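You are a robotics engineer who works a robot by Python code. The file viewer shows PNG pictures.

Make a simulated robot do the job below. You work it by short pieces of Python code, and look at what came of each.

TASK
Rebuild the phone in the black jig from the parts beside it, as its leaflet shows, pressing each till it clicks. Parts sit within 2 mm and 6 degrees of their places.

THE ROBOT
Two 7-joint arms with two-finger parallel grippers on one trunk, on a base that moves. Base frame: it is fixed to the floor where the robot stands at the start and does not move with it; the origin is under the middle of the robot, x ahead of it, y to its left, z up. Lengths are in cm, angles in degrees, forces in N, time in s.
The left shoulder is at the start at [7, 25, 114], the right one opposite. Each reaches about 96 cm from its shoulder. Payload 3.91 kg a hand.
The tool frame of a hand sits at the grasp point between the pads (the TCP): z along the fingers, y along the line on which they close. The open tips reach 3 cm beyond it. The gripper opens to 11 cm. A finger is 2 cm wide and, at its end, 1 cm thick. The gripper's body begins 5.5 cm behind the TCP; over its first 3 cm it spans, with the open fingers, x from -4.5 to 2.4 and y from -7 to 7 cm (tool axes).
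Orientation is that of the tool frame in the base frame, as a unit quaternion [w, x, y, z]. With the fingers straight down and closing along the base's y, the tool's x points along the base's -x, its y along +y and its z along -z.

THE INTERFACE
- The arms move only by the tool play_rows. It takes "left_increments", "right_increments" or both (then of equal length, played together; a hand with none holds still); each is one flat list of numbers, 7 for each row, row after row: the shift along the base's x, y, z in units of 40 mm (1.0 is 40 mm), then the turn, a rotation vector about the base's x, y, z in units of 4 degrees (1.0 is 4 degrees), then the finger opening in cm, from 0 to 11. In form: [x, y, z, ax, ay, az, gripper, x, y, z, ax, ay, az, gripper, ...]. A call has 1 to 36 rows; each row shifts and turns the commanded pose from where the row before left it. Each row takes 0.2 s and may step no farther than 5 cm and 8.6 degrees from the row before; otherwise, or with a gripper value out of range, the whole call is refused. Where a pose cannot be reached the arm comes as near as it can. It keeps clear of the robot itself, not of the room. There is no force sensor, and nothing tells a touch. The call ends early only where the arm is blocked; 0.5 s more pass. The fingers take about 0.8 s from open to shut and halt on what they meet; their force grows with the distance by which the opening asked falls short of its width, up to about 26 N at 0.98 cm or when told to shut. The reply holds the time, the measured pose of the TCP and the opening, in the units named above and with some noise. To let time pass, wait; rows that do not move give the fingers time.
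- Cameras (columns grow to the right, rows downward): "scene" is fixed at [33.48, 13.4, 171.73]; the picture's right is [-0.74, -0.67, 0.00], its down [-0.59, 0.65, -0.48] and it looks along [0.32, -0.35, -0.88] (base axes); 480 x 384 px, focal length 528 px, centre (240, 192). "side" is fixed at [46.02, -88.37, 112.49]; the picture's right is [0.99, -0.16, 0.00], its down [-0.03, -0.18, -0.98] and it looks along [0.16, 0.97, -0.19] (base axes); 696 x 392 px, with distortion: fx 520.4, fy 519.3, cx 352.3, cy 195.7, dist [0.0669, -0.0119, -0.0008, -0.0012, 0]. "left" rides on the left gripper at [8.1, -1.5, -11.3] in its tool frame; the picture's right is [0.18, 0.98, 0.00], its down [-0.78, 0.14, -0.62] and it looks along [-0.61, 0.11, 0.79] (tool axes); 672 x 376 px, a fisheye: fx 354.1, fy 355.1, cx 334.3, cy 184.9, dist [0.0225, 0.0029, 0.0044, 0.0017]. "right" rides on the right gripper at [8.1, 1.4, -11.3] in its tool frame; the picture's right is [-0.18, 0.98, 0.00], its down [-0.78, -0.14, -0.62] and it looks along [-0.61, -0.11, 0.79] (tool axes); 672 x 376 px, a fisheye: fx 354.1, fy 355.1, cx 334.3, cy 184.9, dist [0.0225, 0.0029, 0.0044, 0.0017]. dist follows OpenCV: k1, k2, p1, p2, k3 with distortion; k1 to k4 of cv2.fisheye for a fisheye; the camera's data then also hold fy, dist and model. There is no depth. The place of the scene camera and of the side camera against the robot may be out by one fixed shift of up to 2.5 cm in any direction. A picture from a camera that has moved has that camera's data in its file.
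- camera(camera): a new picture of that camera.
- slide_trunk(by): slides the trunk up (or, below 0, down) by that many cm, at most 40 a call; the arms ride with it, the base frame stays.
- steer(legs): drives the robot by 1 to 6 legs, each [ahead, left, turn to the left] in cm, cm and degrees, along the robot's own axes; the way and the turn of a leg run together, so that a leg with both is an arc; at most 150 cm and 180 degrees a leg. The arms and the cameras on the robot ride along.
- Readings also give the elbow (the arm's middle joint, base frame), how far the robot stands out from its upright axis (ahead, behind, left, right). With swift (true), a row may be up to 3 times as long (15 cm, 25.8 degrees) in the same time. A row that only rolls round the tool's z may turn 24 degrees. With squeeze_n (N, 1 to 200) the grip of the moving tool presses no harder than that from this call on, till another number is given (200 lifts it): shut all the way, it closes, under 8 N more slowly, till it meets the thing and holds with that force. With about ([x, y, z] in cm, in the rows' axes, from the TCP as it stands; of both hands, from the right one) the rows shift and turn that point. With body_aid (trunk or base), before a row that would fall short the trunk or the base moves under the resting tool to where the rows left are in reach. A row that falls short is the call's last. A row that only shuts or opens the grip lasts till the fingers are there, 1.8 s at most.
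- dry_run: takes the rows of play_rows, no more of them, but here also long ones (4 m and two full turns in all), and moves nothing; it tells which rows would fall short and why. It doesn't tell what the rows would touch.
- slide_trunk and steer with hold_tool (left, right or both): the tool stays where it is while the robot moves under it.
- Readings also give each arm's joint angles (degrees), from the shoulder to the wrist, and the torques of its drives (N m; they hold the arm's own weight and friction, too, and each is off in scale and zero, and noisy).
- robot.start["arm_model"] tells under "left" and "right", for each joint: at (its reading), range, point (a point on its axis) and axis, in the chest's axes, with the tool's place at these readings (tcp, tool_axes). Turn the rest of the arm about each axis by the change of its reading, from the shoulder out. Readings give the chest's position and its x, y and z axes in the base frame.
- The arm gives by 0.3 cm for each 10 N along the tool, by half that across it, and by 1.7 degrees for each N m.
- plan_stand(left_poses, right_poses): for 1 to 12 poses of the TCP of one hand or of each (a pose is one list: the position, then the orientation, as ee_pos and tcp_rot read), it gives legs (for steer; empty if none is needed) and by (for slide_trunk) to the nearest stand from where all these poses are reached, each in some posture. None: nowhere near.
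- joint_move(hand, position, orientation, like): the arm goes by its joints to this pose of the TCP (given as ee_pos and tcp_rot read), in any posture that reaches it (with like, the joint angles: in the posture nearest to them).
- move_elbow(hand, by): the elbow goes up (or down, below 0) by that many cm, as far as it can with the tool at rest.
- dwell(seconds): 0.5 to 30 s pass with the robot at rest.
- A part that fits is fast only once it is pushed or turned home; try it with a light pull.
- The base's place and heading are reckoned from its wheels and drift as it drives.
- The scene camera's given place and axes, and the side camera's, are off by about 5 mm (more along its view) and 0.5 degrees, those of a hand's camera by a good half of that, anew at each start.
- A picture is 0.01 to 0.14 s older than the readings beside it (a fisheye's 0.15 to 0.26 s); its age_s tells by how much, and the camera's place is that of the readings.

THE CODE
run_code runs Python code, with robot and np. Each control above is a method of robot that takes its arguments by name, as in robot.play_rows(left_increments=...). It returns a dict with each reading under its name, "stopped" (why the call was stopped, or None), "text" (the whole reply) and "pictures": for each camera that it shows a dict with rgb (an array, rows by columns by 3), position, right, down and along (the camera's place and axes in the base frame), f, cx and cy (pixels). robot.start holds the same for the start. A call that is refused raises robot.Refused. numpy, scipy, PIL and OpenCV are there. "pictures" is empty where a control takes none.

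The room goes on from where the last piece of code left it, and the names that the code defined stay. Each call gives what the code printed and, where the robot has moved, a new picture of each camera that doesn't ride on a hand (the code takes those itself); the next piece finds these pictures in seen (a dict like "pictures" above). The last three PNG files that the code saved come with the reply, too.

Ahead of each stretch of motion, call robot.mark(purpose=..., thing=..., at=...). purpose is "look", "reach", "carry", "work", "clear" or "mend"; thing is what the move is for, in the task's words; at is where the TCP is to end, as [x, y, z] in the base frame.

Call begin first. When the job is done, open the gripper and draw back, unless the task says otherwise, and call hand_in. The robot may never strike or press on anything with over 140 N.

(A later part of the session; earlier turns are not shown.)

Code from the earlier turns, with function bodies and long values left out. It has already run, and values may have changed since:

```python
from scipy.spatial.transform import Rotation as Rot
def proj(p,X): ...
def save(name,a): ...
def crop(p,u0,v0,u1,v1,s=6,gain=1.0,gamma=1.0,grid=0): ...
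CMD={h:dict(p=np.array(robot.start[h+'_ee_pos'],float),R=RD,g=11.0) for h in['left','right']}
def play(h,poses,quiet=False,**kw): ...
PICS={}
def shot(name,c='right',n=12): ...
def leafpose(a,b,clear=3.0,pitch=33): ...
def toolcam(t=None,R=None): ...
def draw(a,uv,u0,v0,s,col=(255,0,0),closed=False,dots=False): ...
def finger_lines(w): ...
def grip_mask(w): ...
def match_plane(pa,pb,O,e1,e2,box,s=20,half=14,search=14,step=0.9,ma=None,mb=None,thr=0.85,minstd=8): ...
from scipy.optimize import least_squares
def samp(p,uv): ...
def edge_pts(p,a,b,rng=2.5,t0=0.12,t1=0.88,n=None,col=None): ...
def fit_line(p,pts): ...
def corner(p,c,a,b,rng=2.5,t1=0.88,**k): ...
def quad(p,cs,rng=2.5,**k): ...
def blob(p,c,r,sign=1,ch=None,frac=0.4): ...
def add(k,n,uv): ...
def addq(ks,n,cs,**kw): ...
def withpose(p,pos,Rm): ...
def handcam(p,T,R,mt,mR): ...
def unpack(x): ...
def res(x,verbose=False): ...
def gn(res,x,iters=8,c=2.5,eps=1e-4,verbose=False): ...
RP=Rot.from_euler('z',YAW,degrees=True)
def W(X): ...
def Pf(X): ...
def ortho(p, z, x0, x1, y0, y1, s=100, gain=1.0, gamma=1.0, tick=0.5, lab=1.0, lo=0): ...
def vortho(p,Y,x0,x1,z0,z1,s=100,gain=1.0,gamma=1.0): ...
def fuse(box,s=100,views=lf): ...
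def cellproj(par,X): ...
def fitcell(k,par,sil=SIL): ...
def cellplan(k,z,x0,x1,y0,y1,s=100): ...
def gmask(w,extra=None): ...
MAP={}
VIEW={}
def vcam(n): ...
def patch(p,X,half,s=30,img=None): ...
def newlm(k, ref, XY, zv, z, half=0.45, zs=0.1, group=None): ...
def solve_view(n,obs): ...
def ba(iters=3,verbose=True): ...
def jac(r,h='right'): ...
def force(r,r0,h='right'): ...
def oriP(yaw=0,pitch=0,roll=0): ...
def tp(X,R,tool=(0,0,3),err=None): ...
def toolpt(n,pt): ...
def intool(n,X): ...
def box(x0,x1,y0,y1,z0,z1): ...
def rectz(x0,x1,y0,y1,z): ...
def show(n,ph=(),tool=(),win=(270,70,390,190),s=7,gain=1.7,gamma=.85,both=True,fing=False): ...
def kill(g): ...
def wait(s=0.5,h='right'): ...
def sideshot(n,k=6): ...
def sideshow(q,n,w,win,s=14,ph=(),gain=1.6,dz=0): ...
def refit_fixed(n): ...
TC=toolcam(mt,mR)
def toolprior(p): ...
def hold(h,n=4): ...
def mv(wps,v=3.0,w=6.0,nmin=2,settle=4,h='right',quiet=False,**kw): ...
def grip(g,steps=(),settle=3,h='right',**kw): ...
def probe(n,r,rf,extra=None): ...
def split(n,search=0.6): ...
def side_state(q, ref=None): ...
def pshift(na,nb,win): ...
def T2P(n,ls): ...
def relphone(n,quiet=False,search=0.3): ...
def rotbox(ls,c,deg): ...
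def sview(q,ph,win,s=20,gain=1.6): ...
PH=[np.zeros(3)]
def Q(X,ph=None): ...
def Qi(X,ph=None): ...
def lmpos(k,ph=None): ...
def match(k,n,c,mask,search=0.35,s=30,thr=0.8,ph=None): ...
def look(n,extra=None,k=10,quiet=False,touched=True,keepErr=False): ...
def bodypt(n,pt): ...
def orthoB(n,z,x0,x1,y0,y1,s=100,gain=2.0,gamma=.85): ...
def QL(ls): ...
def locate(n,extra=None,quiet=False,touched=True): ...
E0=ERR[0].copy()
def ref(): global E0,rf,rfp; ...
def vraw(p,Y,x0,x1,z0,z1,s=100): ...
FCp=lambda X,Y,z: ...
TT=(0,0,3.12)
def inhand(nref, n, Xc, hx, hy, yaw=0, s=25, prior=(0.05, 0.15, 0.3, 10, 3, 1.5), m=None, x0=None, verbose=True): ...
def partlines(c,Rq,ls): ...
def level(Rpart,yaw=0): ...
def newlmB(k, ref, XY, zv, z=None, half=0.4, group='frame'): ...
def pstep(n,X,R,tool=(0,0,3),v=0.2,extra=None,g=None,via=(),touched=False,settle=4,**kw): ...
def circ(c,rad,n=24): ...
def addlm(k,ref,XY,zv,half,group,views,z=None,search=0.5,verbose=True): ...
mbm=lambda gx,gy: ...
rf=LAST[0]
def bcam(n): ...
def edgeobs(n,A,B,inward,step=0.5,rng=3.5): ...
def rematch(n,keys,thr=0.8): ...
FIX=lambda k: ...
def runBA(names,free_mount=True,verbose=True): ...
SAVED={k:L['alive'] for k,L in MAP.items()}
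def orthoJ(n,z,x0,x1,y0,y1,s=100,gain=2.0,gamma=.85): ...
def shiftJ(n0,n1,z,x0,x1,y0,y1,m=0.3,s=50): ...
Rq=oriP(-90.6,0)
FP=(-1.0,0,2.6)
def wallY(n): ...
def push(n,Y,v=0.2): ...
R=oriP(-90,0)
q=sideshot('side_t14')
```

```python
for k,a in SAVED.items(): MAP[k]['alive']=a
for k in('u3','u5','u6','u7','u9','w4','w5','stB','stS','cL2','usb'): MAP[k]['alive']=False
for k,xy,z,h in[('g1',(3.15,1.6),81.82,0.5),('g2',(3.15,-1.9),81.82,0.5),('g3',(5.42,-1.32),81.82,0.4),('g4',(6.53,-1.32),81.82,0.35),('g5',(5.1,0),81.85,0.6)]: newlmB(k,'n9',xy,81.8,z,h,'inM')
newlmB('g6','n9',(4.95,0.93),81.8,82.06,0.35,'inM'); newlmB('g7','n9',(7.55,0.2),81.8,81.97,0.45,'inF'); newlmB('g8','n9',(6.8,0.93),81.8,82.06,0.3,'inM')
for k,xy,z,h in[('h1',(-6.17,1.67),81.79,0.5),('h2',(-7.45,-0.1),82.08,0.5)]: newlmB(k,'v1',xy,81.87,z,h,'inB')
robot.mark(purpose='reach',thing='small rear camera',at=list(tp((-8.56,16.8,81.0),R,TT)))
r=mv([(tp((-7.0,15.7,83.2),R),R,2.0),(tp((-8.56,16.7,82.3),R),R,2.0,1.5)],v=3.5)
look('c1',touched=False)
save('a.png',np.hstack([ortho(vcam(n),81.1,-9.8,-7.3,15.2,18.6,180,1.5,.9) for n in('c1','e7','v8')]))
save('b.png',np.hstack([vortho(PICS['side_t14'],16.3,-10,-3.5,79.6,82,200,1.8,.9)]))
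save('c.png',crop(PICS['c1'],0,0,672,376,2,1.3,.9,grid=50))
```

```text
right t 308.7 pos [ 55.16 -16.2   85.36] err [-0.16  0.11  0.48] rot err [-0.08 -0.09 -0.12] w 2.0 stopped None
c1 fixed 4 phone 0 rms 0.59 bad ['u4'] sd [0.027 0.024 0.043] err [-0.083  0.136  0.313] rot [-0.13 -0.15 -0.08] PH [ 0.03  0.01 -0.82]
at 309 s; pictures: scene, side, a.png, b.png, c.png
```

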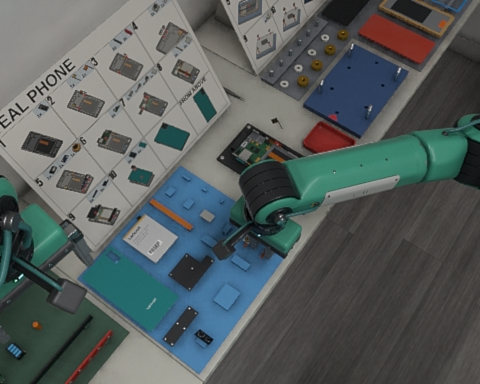

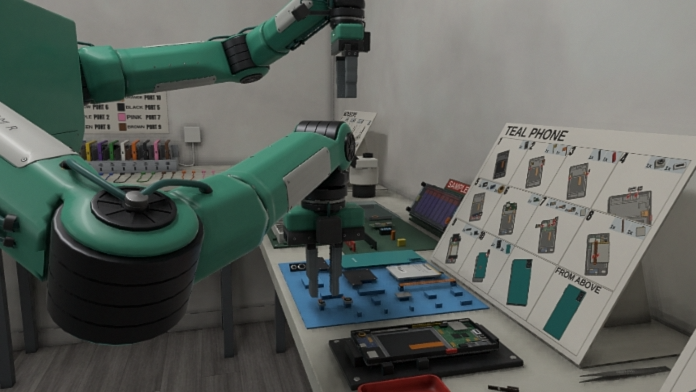

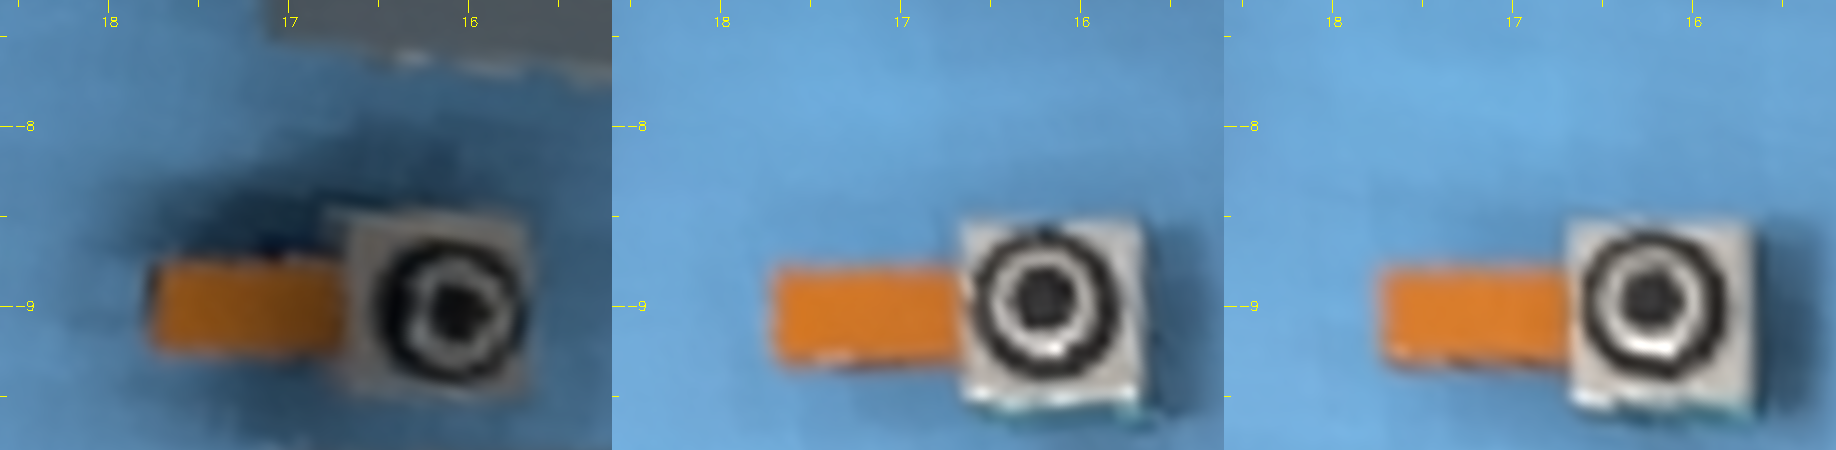

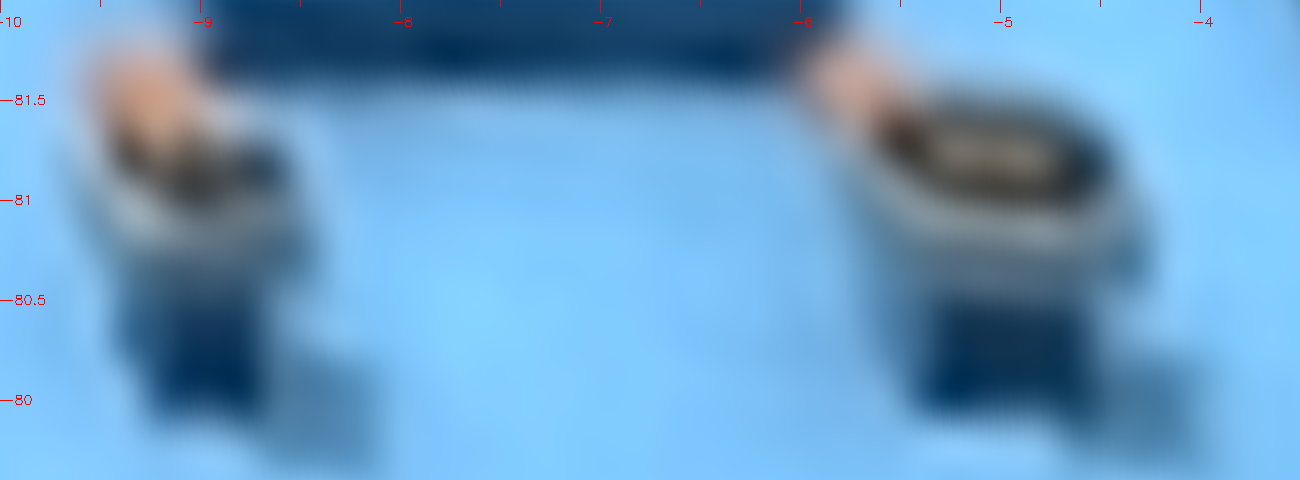

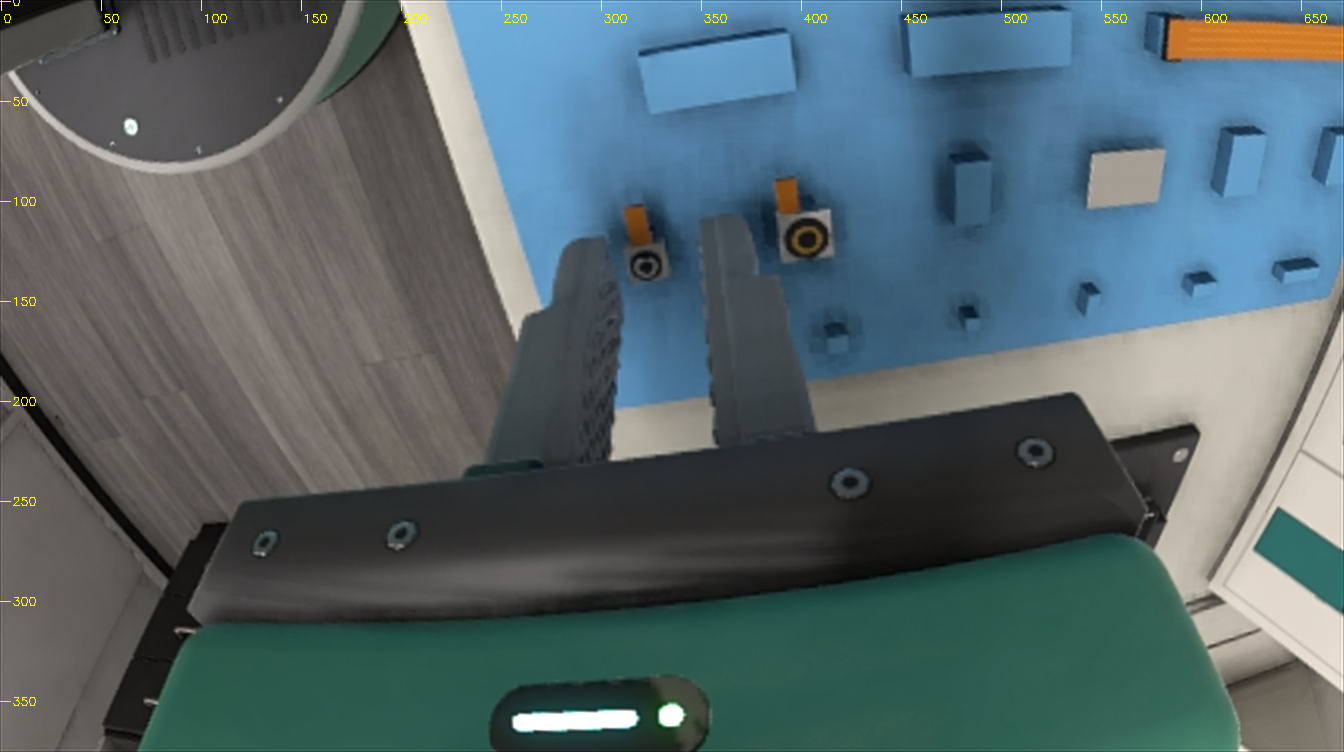

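```python
TG=(-0.4,0,3.12); SCo=np.array([-9.0,16.17,81.1])
r=mv([(tp((-9.0,16.17,82.0),R,TG),R,1.7,0.6),(tp((-9.0,16.17,80.93),R,TG),R,1.7)],v=0.6,settle=3,quiet=True)
look('c2',touched=False); print(intool('c2',SCo).round(2))
SC=box(-.5,.5,-.5,.5,-0.3,0)+rectz(-.27,.27,.5,1.55,-0.05)+circ((0,0,0.15),0.4)
save('a.png',show('c2',[SCo+l for l in SC],win=(295,95,365,165),s=10,gain=1.9,fing=True))
```

```text
c2 fixed 6 phone 0 rms 0.38 bad [] sd [0.017 0.02  0.033] err [-0.044  0.047  0.332] rot [-0.16 -0.03 -0.15] PH [ 0.03  0.01 -0.82]
[-0.3  -0.04  2.97]
at 310 s; pictures: scene, side, a.png
```

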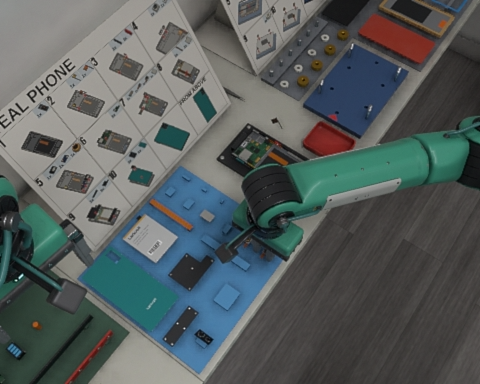

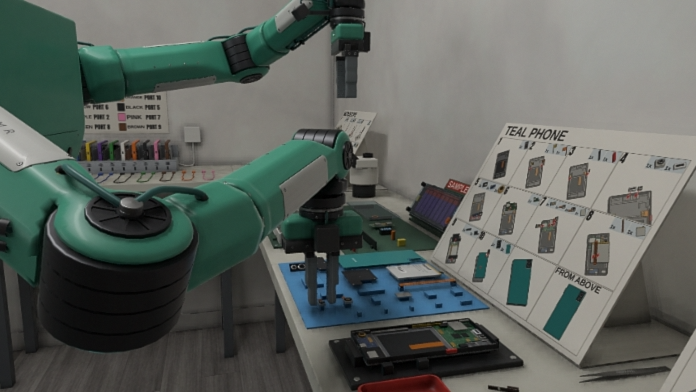

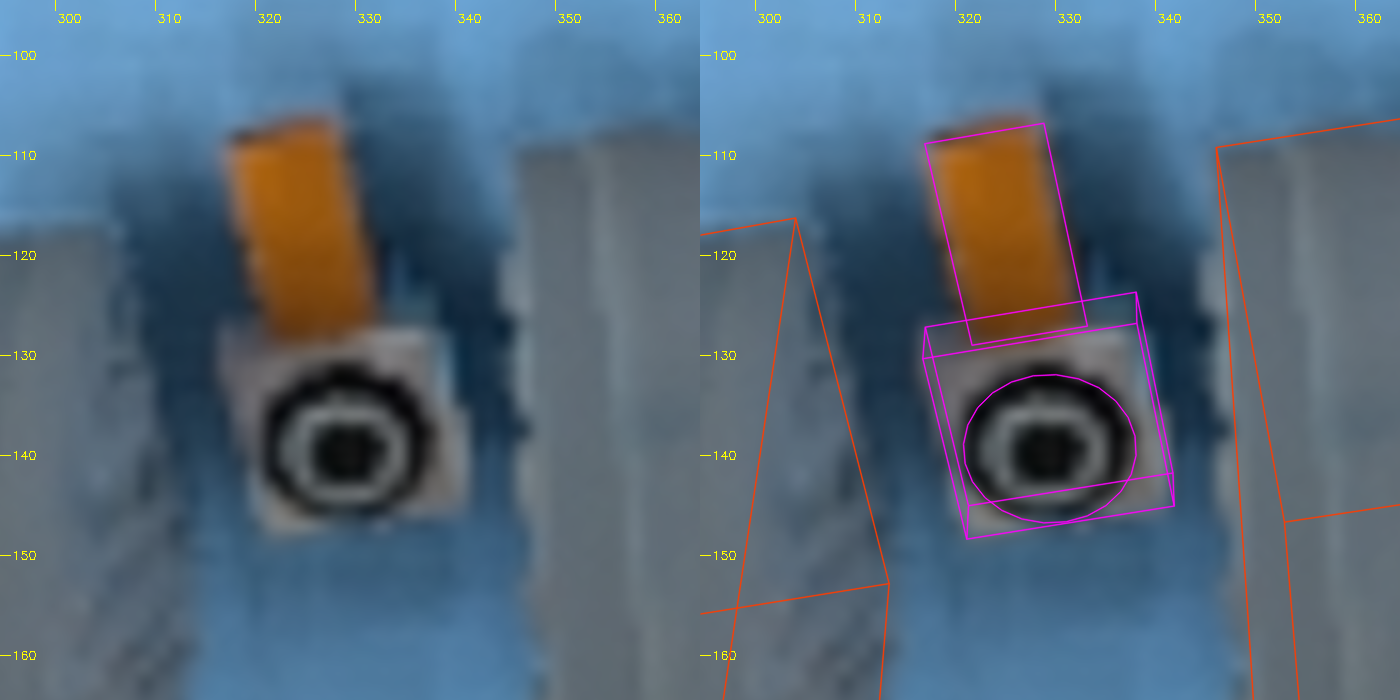

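```python
p0=CMD['right']['p']+RP.apply([-0.04,0.12,-0.04])
r=play('right',[(p0,R,1.7)]*2+[(p0,R,0)]*4,squeeze_n=5)
kill('smallcam')
EX=[(x,y,z) for x in(-1,1.3) for y in(-.55,.55) for z in(2.7,3.3)]
shot('c3',n=8); VIEW['c3']=dict(VIEW['c2'],w=r['right_width']+0.2)
cS,RS=inhand('c2','c3',SCo+[0,0.5,0],0.5,1.15,prior=(0.15,0.15,0.08,5,3,3),m=lambda gx,gy:(gy<0)|(abs(gx)<0.35))
cS=cS-RS.apply([0,0.5,0])
a=show('c3',(),partlines(cS,RS,SC),win=(295,95,365,165),s=9,gain=2.1,fing=True); save('a.png',a); print(cS)
```

```text
right t 312.3 pos [ 54.64 -16.33  84.2 ] err [-0.23  0.03  0.5 ] rot err [-0.09  0.08 -0.12] w 0.94 stopped None
centre in tool [ 0.22  -0.025  2.984] was [ 0.197 -0.041  2.968] rot about tool xyz [ 8.1 15.   5.2] sd [0.04 0.01 0.07 2.75 0.93 0.53] rms 0.8857142857142858
[-0.26029076 -0.07791865  3.11034782]
at 312 s; pictures: scene, side, a.png
```

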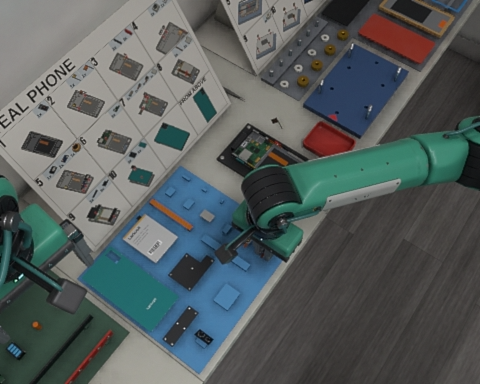

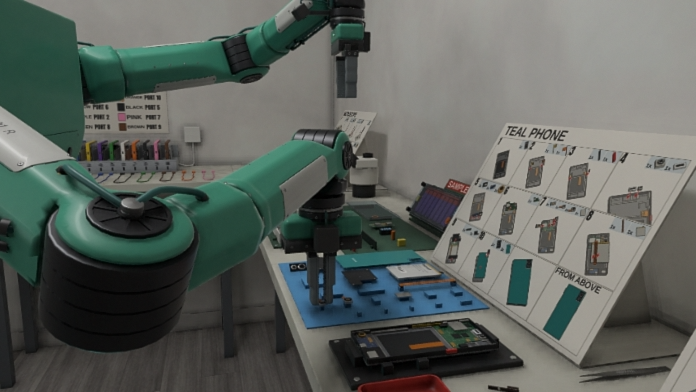

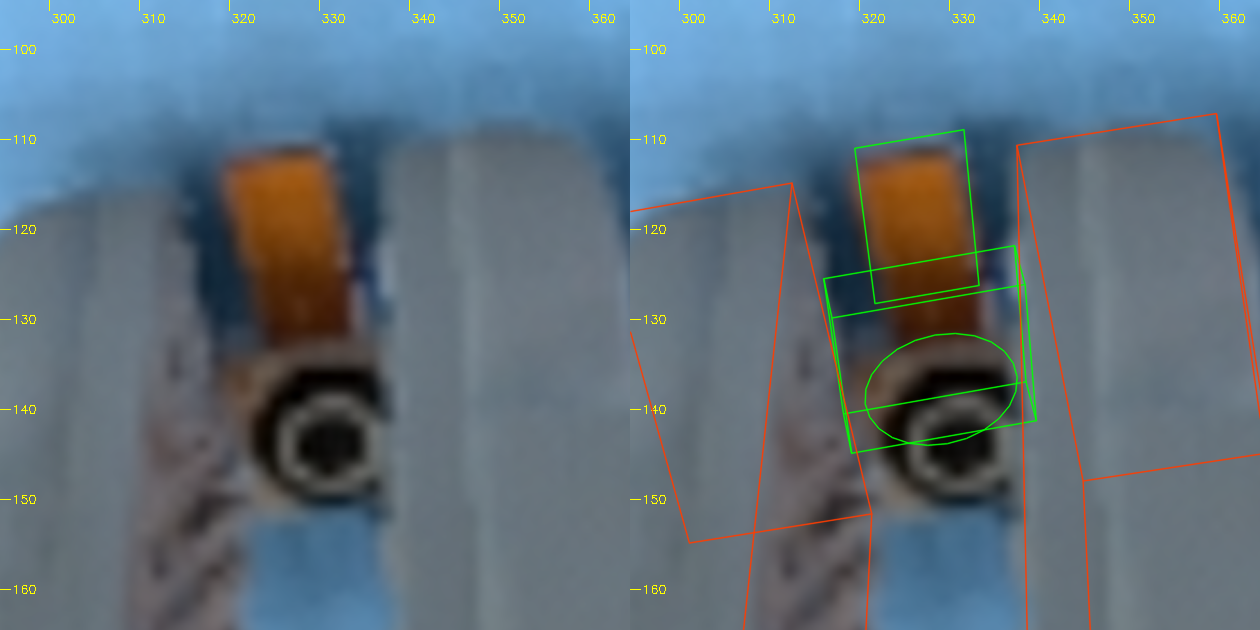

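```python
def handfit(n,pts,uvs,c0,R0,prior=(0.05,0.03,0.1,4,3,2),verbose=True):
    pts=np.array(pts,float); uvs=np.array(uvs,float); pr=np.array(prior,float)
    f=lambda x:np.concatenate([((proj(TC,c0+x[:3]+(Rot.from_rotvec(np.radians(x[3:]))*R0).apply(pts))-uvs)/0.4).ravel(),x/pr])
    so=least_squares(f,np.zeros(6)); x=so.x
    if verbose: print('centre',(c0+x[:3]).round(3),'rot',x[3:].round(1),'res',(so.fun[:-6]*.4).round(1))
    return c0+x[:3],Rot.from_rotvec(np.radians(x[3:]))*R0
R00=VIEW['c2']['R'].inv()*RP
pts=[(0,0,0.17),(-.27,1.55,-.05),(.27,1.55,-.05),(-.5,-.5,0)]
cA,RA=handfit('c2',pts,[(329.2,139.6),(317,108.6),(328,106.6),(320.8,148)],intool('c2',SCo),R00,prior=(.03,.03,.03,.3,.3,1))
cS,RS=handfit('c3',pts,[(331.1,144.0),(319.3,112.7),(330.3,111),(322.7,152.2)],cA+[-0.14,0.05,-0.06],RA)
PT=tuple(cS+RS.apply([0,0,-0.3])); Rp=oriP(-90+PH[0][2],0)
robot.mark(purpose='carry',thing='small rear camera',at=list(tp(Q((5.42,-2.56,81.95)),Rp,PT)))
r=mv([(tp((-9.0,16.1,81.9),R,PT),R,None,1.0),(tp((-7.5,14,83.2),R,PT),R,None,2.5),(tp(Q((4.7,-1.6,83.2)),Rp,PT),Rp,None,3.8),(tp(Q((5.42,-2.52,82.6)),Rp,PT),Rp,None,1.0)])
look('c4',extra=EX); print('part',bodypt('c4',PT).round(3))
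UP=rectz(4.85,5.93,-3.1,-2.03,81.85)+rectz(5.2,5.65,-1.66,-1.0,81.82)
save('a.png',show('c4',QL(UP),partlines(cS,RS,SC),win=(295,90,375,170),s=9,gain=2.4))
save('b.png',crop(PICS['c4'],0,0,672,376,2,1.3,.9,grid=50))
```

```text
centre [-0.292 -0.052  2.977] rot [-0.   0.  -0.1] res [-0.  -0.1 -0.4  0.1  0.5 -0.   0.1  0.2]
centre [-0.467  0.007  2.86 ] rot [-1.4 -0.4  0.3] res [-0.1 -0.2 -0.5  0.1  0.5 -0.   0.   0.1]
right t 316.0 pos [ 71.21 -33.37  85.81] err [0.   0.04 0.38] rot err [ 0.33 -0.15 -0.27] w 0.94 stopped None
c4 fixed 3 phone 18 rms 0.53 bad ['sp2'] sd [0.022 0.022 0.022] err [-0.052  0.112  0.451] rot [ 0.23 -0.12 -0.3 ] PH [ 0.   -0.03 -0.83]
part [ 5.441 -2.4   82.718]
at 316 s; pictures: scene, side, a.png, b.png
```

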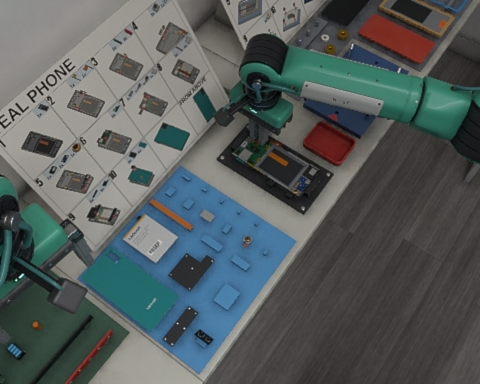

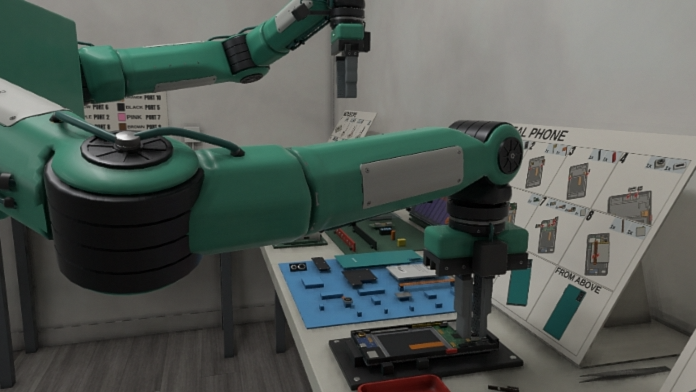

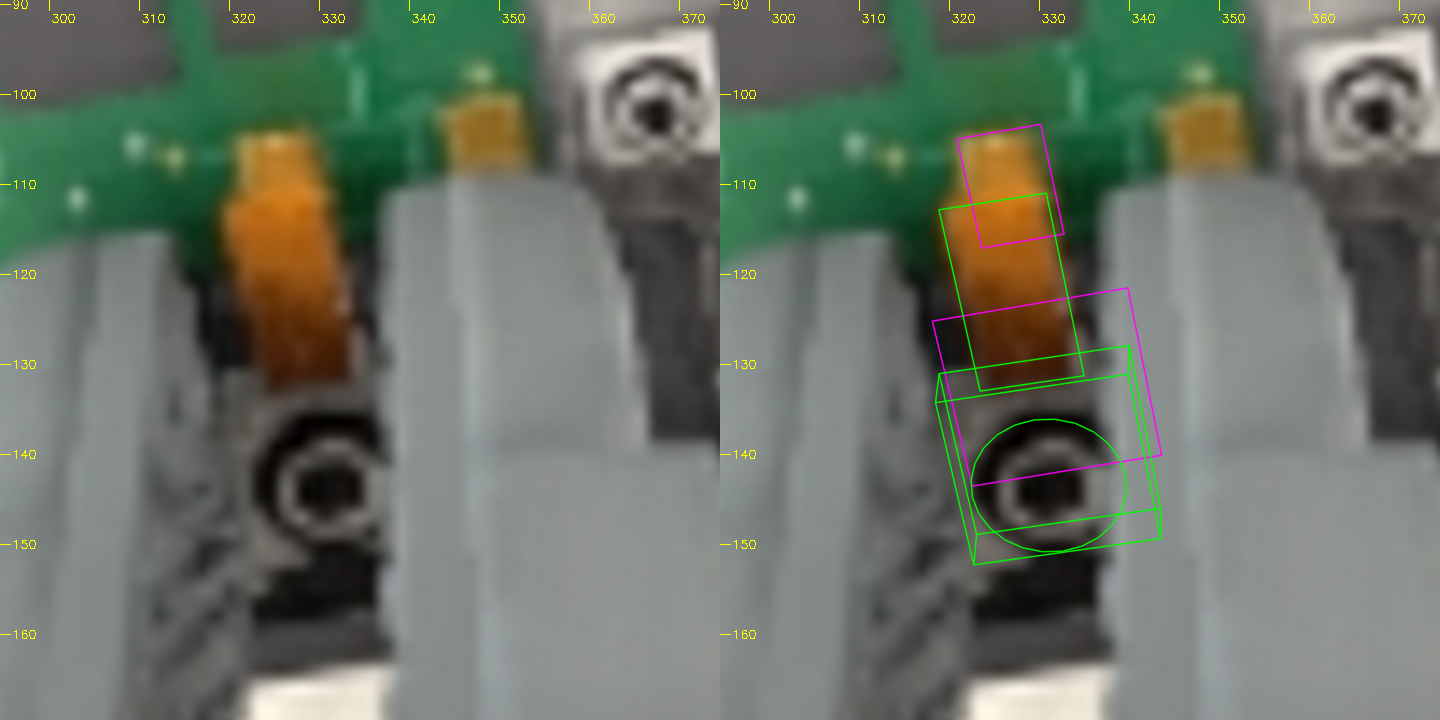

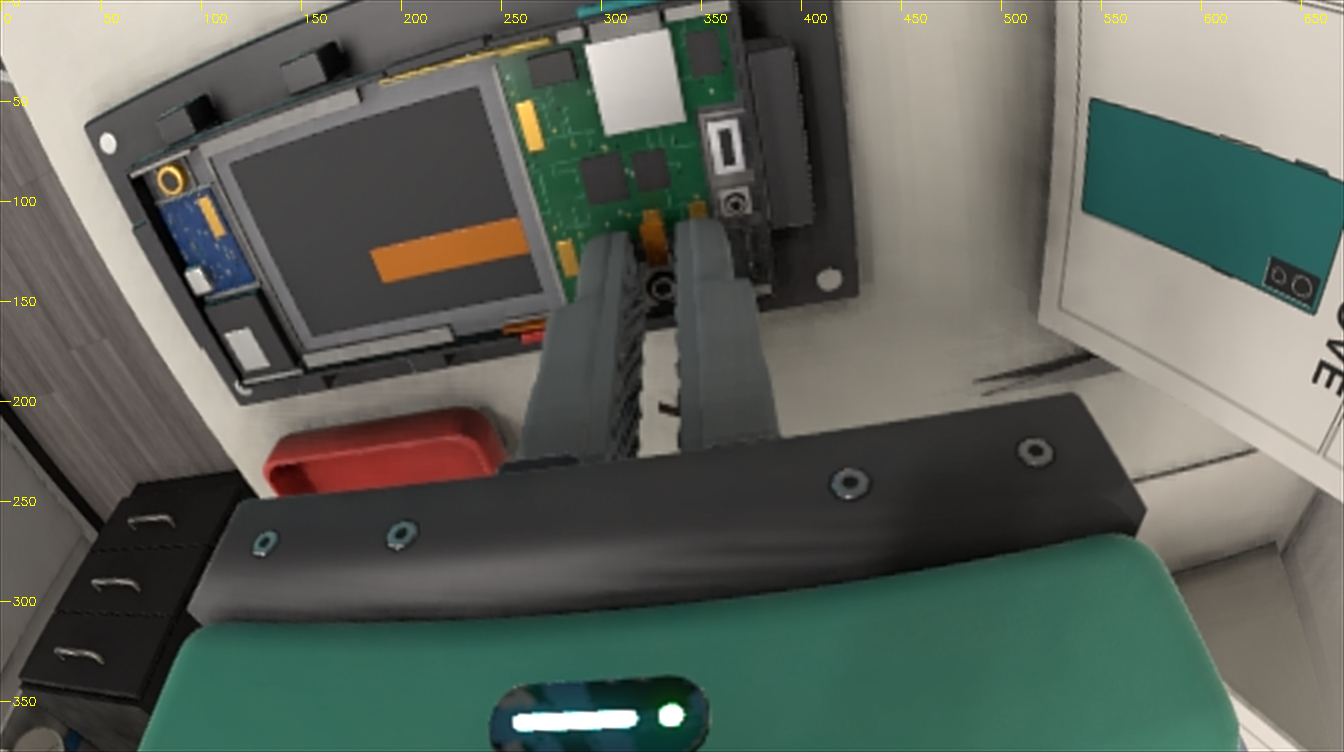

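```python
for k in('g3',): MAP[k]['alive']=False
ref()
r=pstep('c5',(5.40,-2.56,82.08),Rp,PT,v=0.25,extra=EX)
save('a.png',show('c5',QL(UP),partlines(cS,RS,SC),win=(295,90,375,170),s=9,gain=2.6))
```

```text
c5 cmd [ 5.4  -2.56 82.08] F [-1.2 -0.9  0.1] pt on body [ 5.476 -2.523 82.031] w 0.94 PH [ 0.   -0.03 -0.79] n 19
at 318 s; pictures: scene, side, a.png
```

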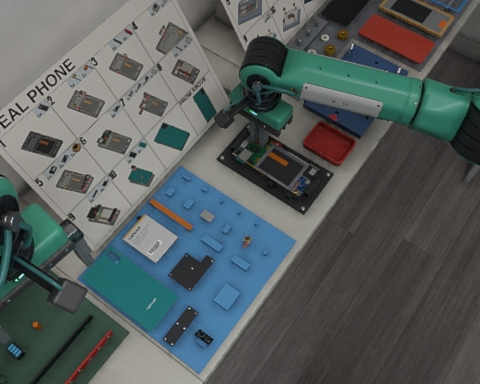

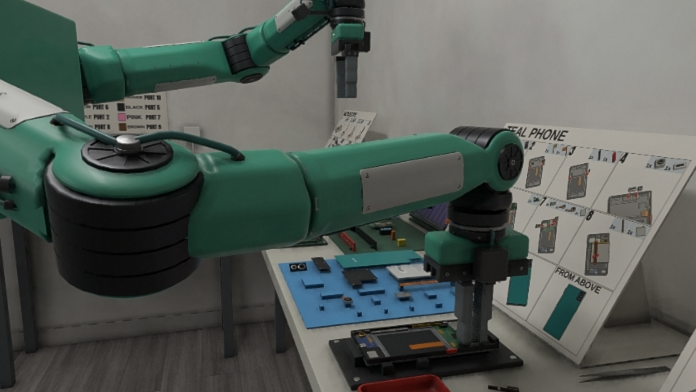

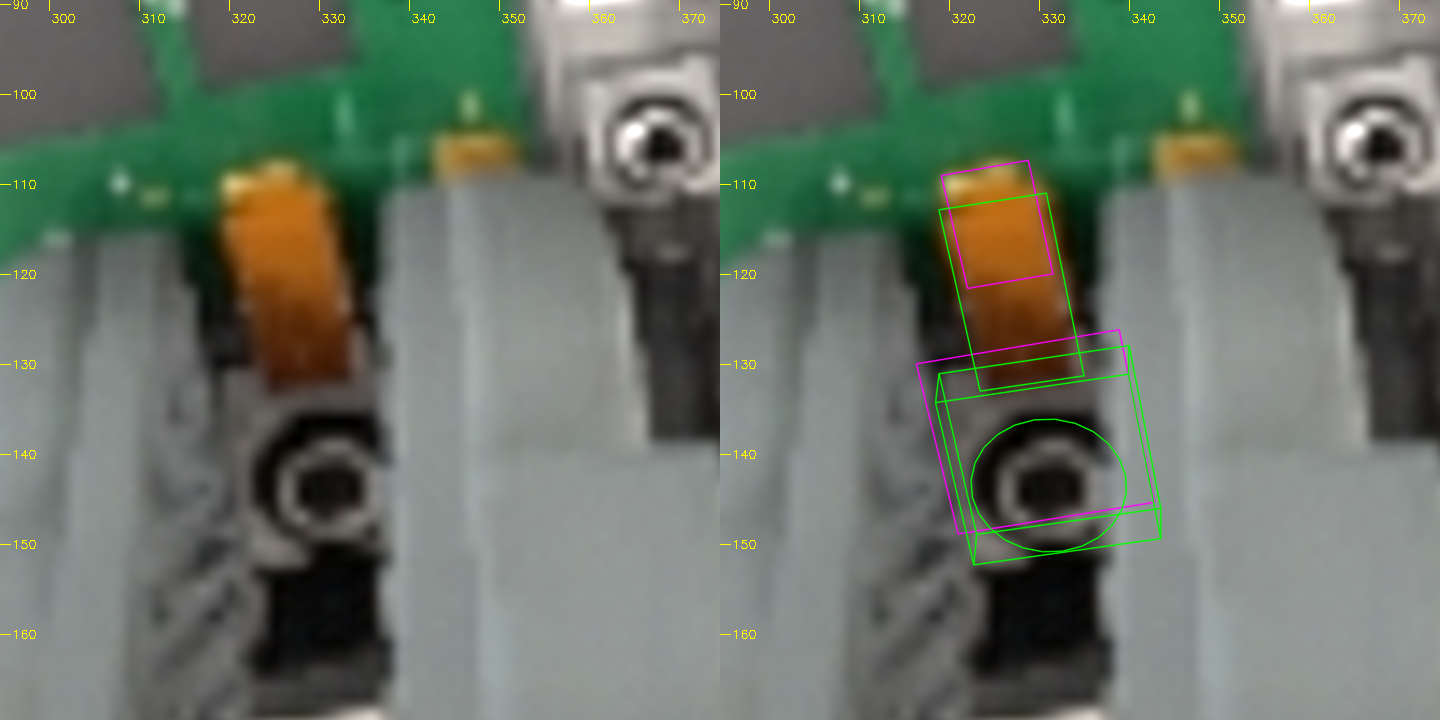

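```python
p0=CMD['right']['p']+RP.apply([-0.09,-0.04,0.04])
r=play('right',[(p0,Rp,0)]*4+[(p0,Rp,1.5)]*3+[(p0+[0,0,0.25],Rp,1.5)]+[(p0+[0,0,0.5],Rp,1.5)]*5)
look('c6',extra=EX)
save('a.png',orthoB('c6',82.12,4.2,6.8,-3.9,-0.5,300,2.6))
```

```text
right t 320.6 pos [ 71.09 -33.58  85.91] err [-0.01  0.03  0.58] rot err [ 0.41 -0.06 -0.27] w 1.59 stopped None
c6 fixed 3 phone 16 rms 0.46 bad ['sp1', 'sp2', 'g6'] sd [0.022 0.021 0.022] err [-0.015  0.047  0.398] rot [ 0.35 -0.08 -0.25] PH [-0.   -0.03 -0.76]
at 321 s; pictures: scene, side, a.png
```

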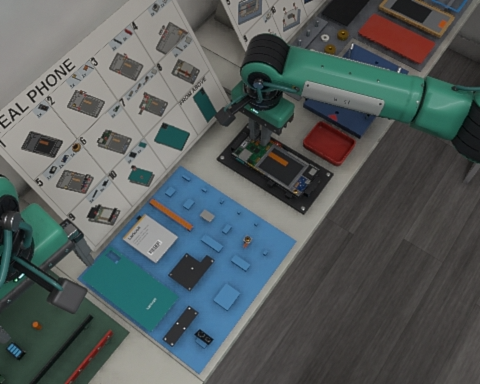

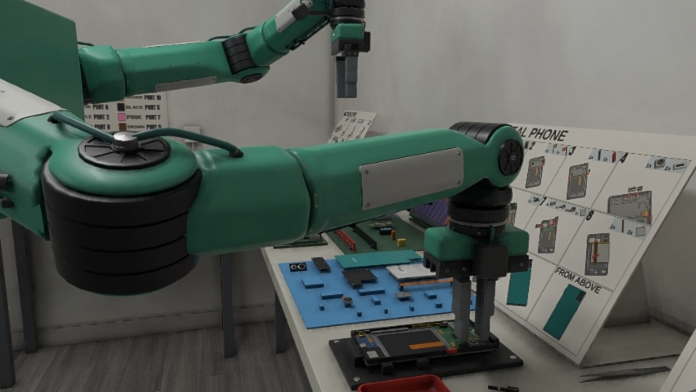

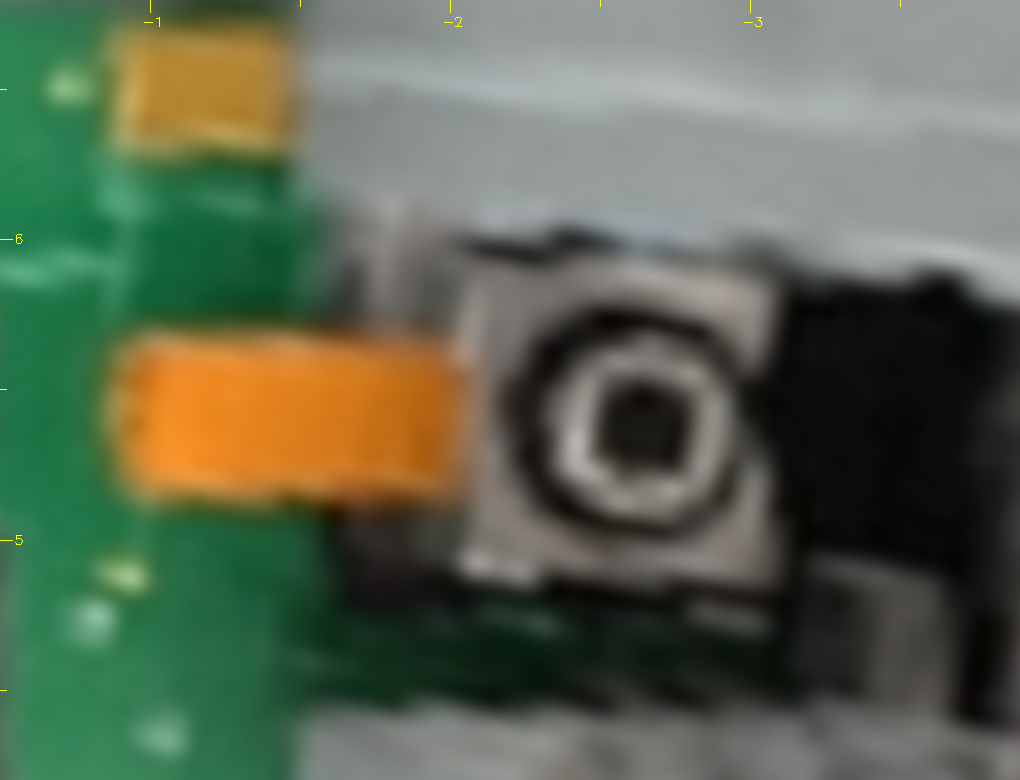

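```python
ref(); FP=(-0.45,-0.3,3.12)
robot.mark(purpose='work',thing='small rear camera',at=list(tp(Q((5.4,-2.56,82.1)),Rp,FP)))
r=mv([(tp(Q((5.4,-2.56,82.62)),Rp,FP),Rp,0.0)],settle=2,quiet=True,squeeze_n=200)
r=pstep('c7',(5.4,-2.56,81.5),Rp,FP,v=0.25)
q=sideshot('side_c7'); print(side_state(q))
save('a.png',orthoB('c7',82.12,4.2,6.8,-3.9,-0.5,300,2.6))
```

```text
c7 cmd [ 5.4  -2.56 81.5 ] F [-0.9 -0.5 10.6] pt on body [ 5.472 -2.503 82.104] w 0.0 PH [-0.   -0.03 -0.76] n 18 
{'Lnear': 0.026, 'Lmid': -0.002, 'Lfar': -0.077, 'Rnear': 0.095, 'Rfar': 0.071, 'matedge': -0.0}
at 324 s; pictures: scene, side, a.png
```

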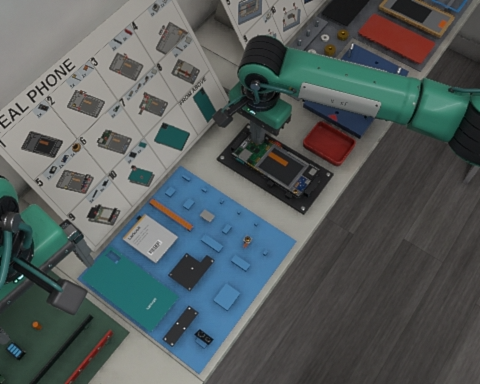

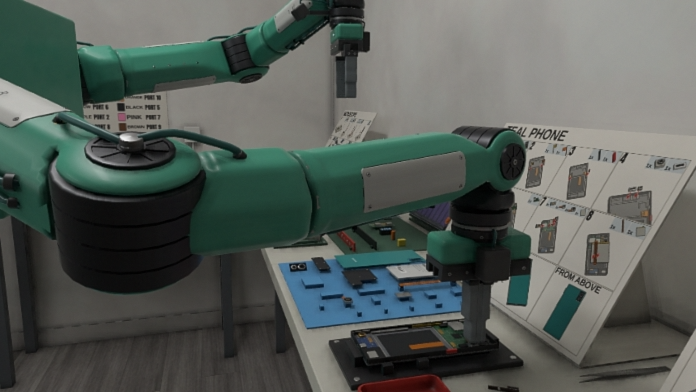

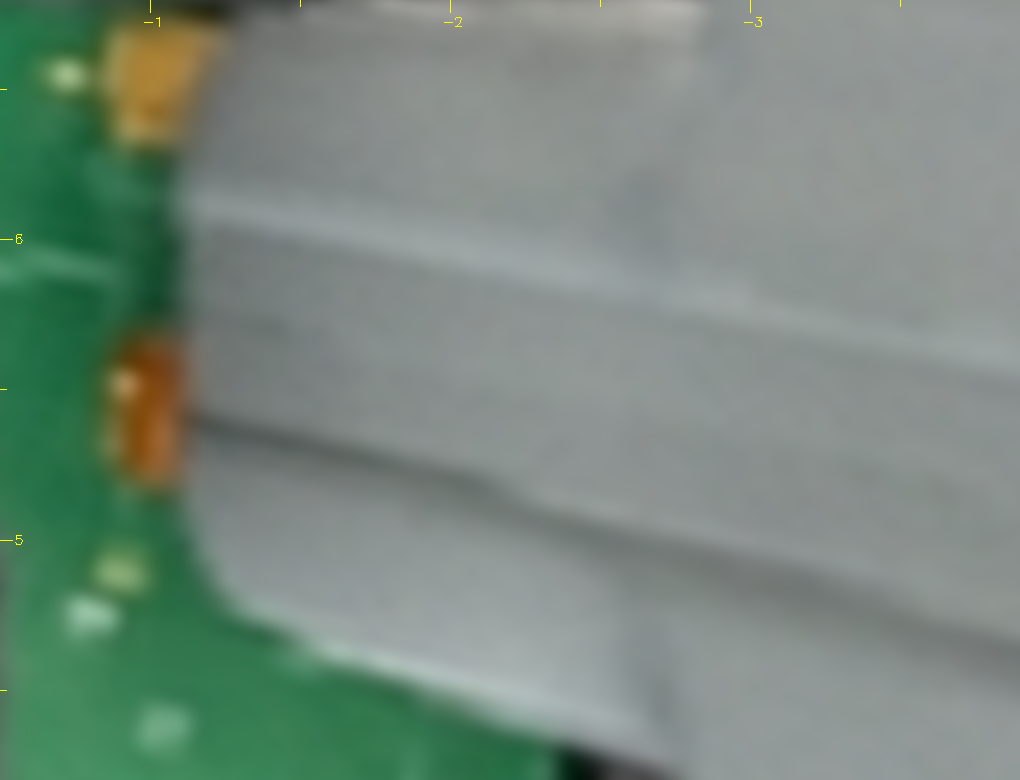

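```python
import inspect
robot.mark(purpose='clear',thing='small rear camera',at=tp(Q((5.4,-2.56,83.6)),Rp,FP,err=E0).round(1).tolist())
r=mv([(tp(Q((5.4,-2.56,82.6)),Rp,FP,err=E0),Rp,None,1.0),(tp(Q((5.4,-2.3,83.6)),Rp,FP,err=E0),Rp,None,2.0)],quiet=True)
look('c8')
a=orthoB('c6',82.12,4.2,7.8,-3.9,-0.5,200,2.6); b=orthoB('c8',82.12,4.2,7.8,-3.9,-0.5,200,2.6)
save('a.png',np.hstack([a,b])) if 'save' in dir() else None
print(Pf(vcam('c6')['position']),Pf(vcam('c8')['position']))
```

```text
c8 fixed 3 phone 18 rms 0.5 bad ['sp2'] sd [0.024 0.023 0.024] err [-0.042  0.164  0.417] rot [ 0.36 -0.04 -0.23] PH [-0.01 -0.02 -0.7 ]
[ 7.09291685  5.52388991 97.06217675] [ 7.44151668  5.98689253 98.07459191]
at 326 s; pictures: scene, side, a.png
```

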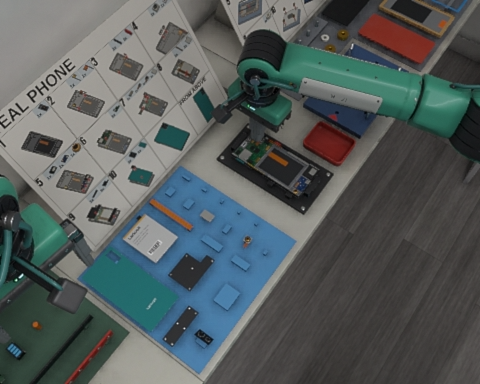

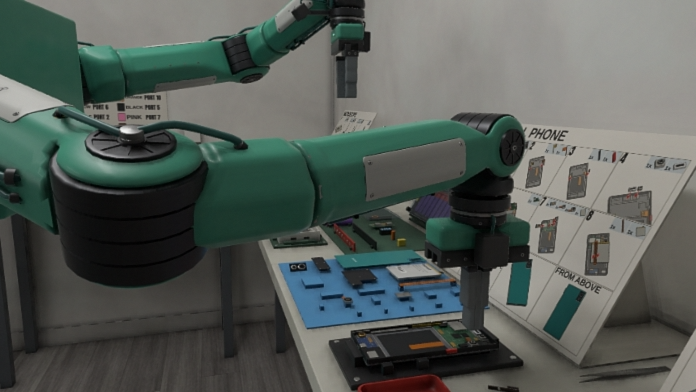

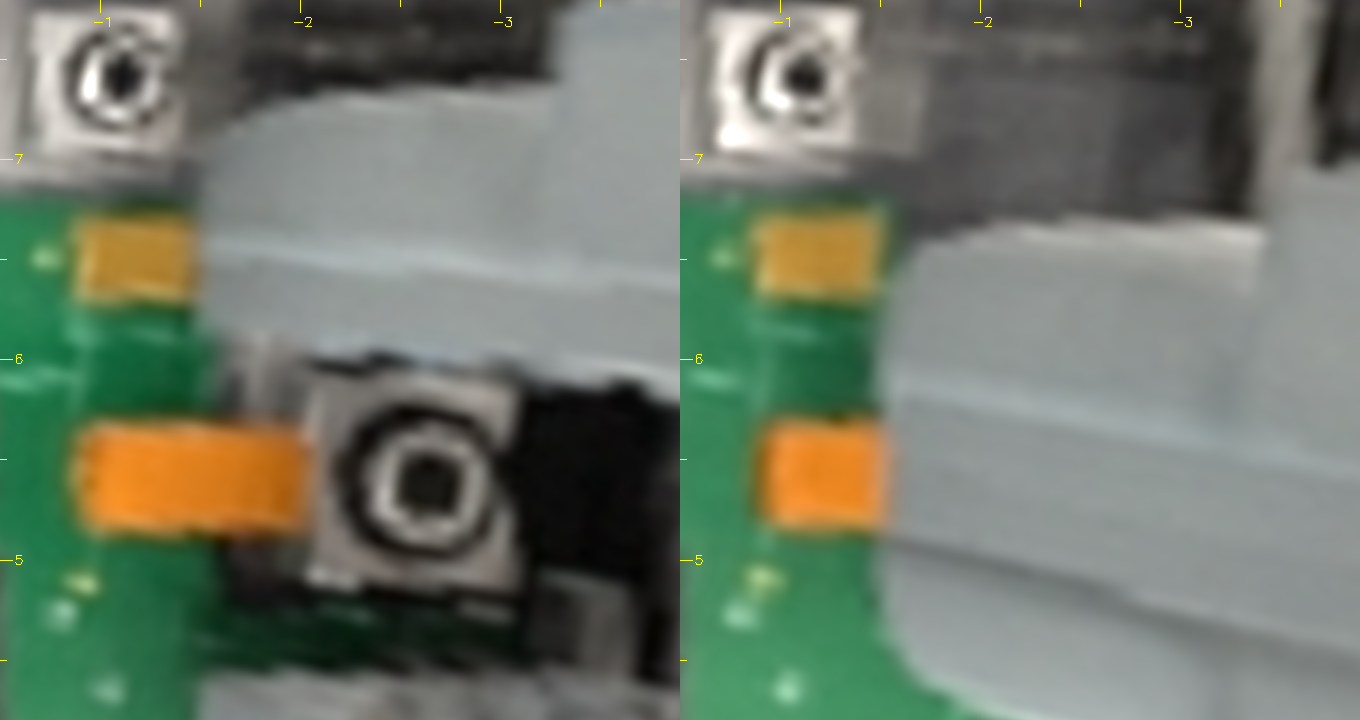

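```python
TTs=np.array(TT); print(TT)
robot.mark(purpose='reach',thing='main camera',at=tp((-5.02,16.28,80.9),Rp,TT).round(1).tolist())
r=mv([(tp((5.0,-1.0,85.0),Rp,TT),Rp,2.6)],v=2.0,quiet=True,settle=4)
look('c9')
a=orthoB('c6',82.12,4.2,7.8,-3.9,-0.5,200,2.6); b=orthoB('c9',82.12,4.2,7.8,-3.9,-0.5,200,2.6)
save('a.png',np.hstack([a,b]))
print(Pf(vcam('c6')['position']),Pf(vcam('c9')['position']))
```

```text
(0, 0, 3.12)
c9 fixed 3 phone 18 rms 0.52 bad [] sd [0.03  0.027 0.029] err [-0.069  0.158  0.371] rot [ 0.04 -0.19 -0.27] PH [-0.03 -0.02 -0.67]
[ 7.09291685  5.52388991 97.06217675] [ 6.74891409  6.88659791 99.36805835]
at 327 s; pictures: scene, side, a.png
```

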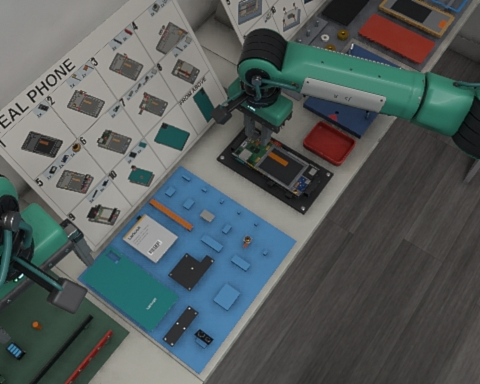

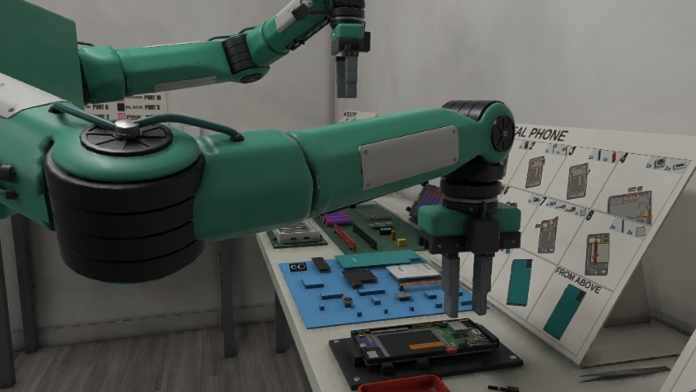

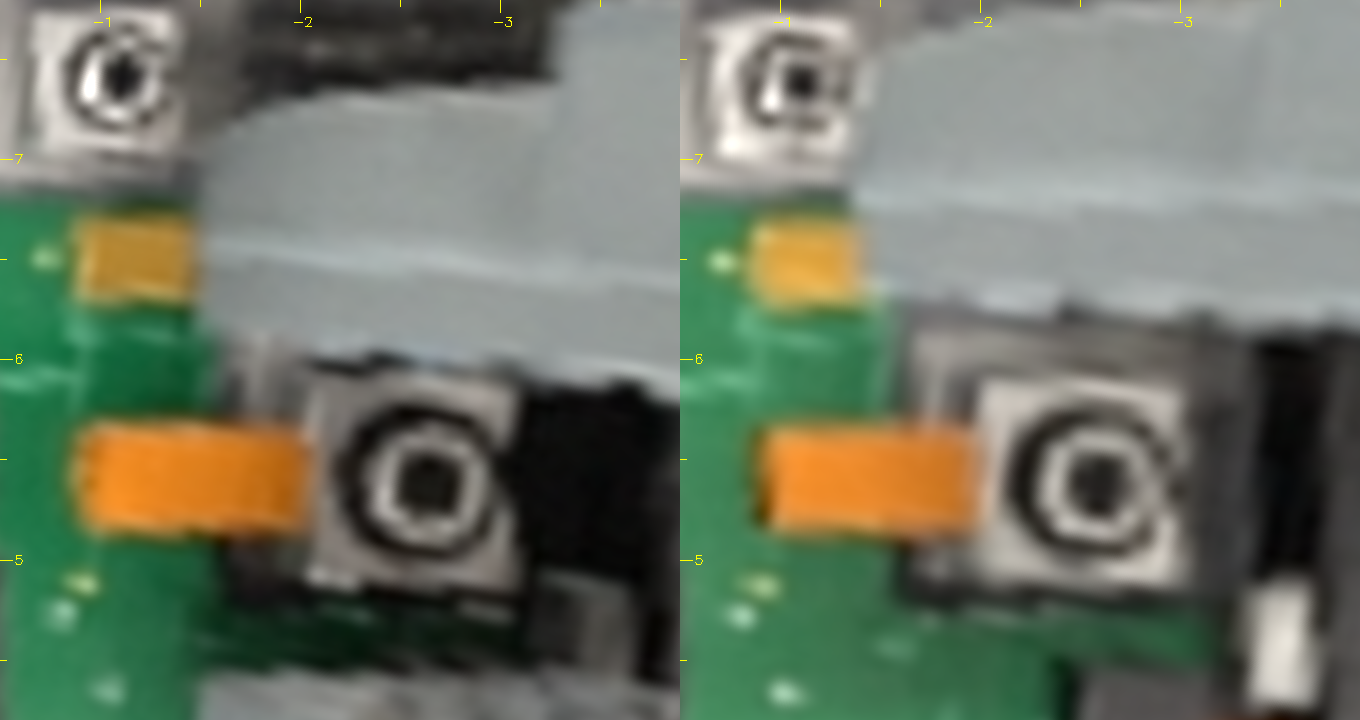

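```python
R1=oriP(-90,0)
r=mv([(tp((-2.0,12.0,85.0),R1,TT),R1,2.8,6.0),(tp((-5.02,16.28,82.6),R1,TT),R1,2.8,3.0)],v=6.0,quiet=True,settle=4)
look('d1')
c=vcam('d1')
save('a.png',np.hstack([ortho(c,81.2,-7,-3,14.5,18.5,170,2.0,.85),ortho(c,80.9,-7,-3,14.5,18.5,170,2.0,.85)]))
save('b.png',crop(c,250,60,420,220,6,1.7,.85,grid=10))
```

```text
d1 fixed 6 phone 0 rms 0.56 bad [] sd [0.016 0.019 0.035] err [-0.06   0.155  0.377] rot [ 0.07 -0.05 -0.03] PH [-0.03 -0.02 -0.67]
at 329 s; pictures: scene, side, a.png, b.png
```

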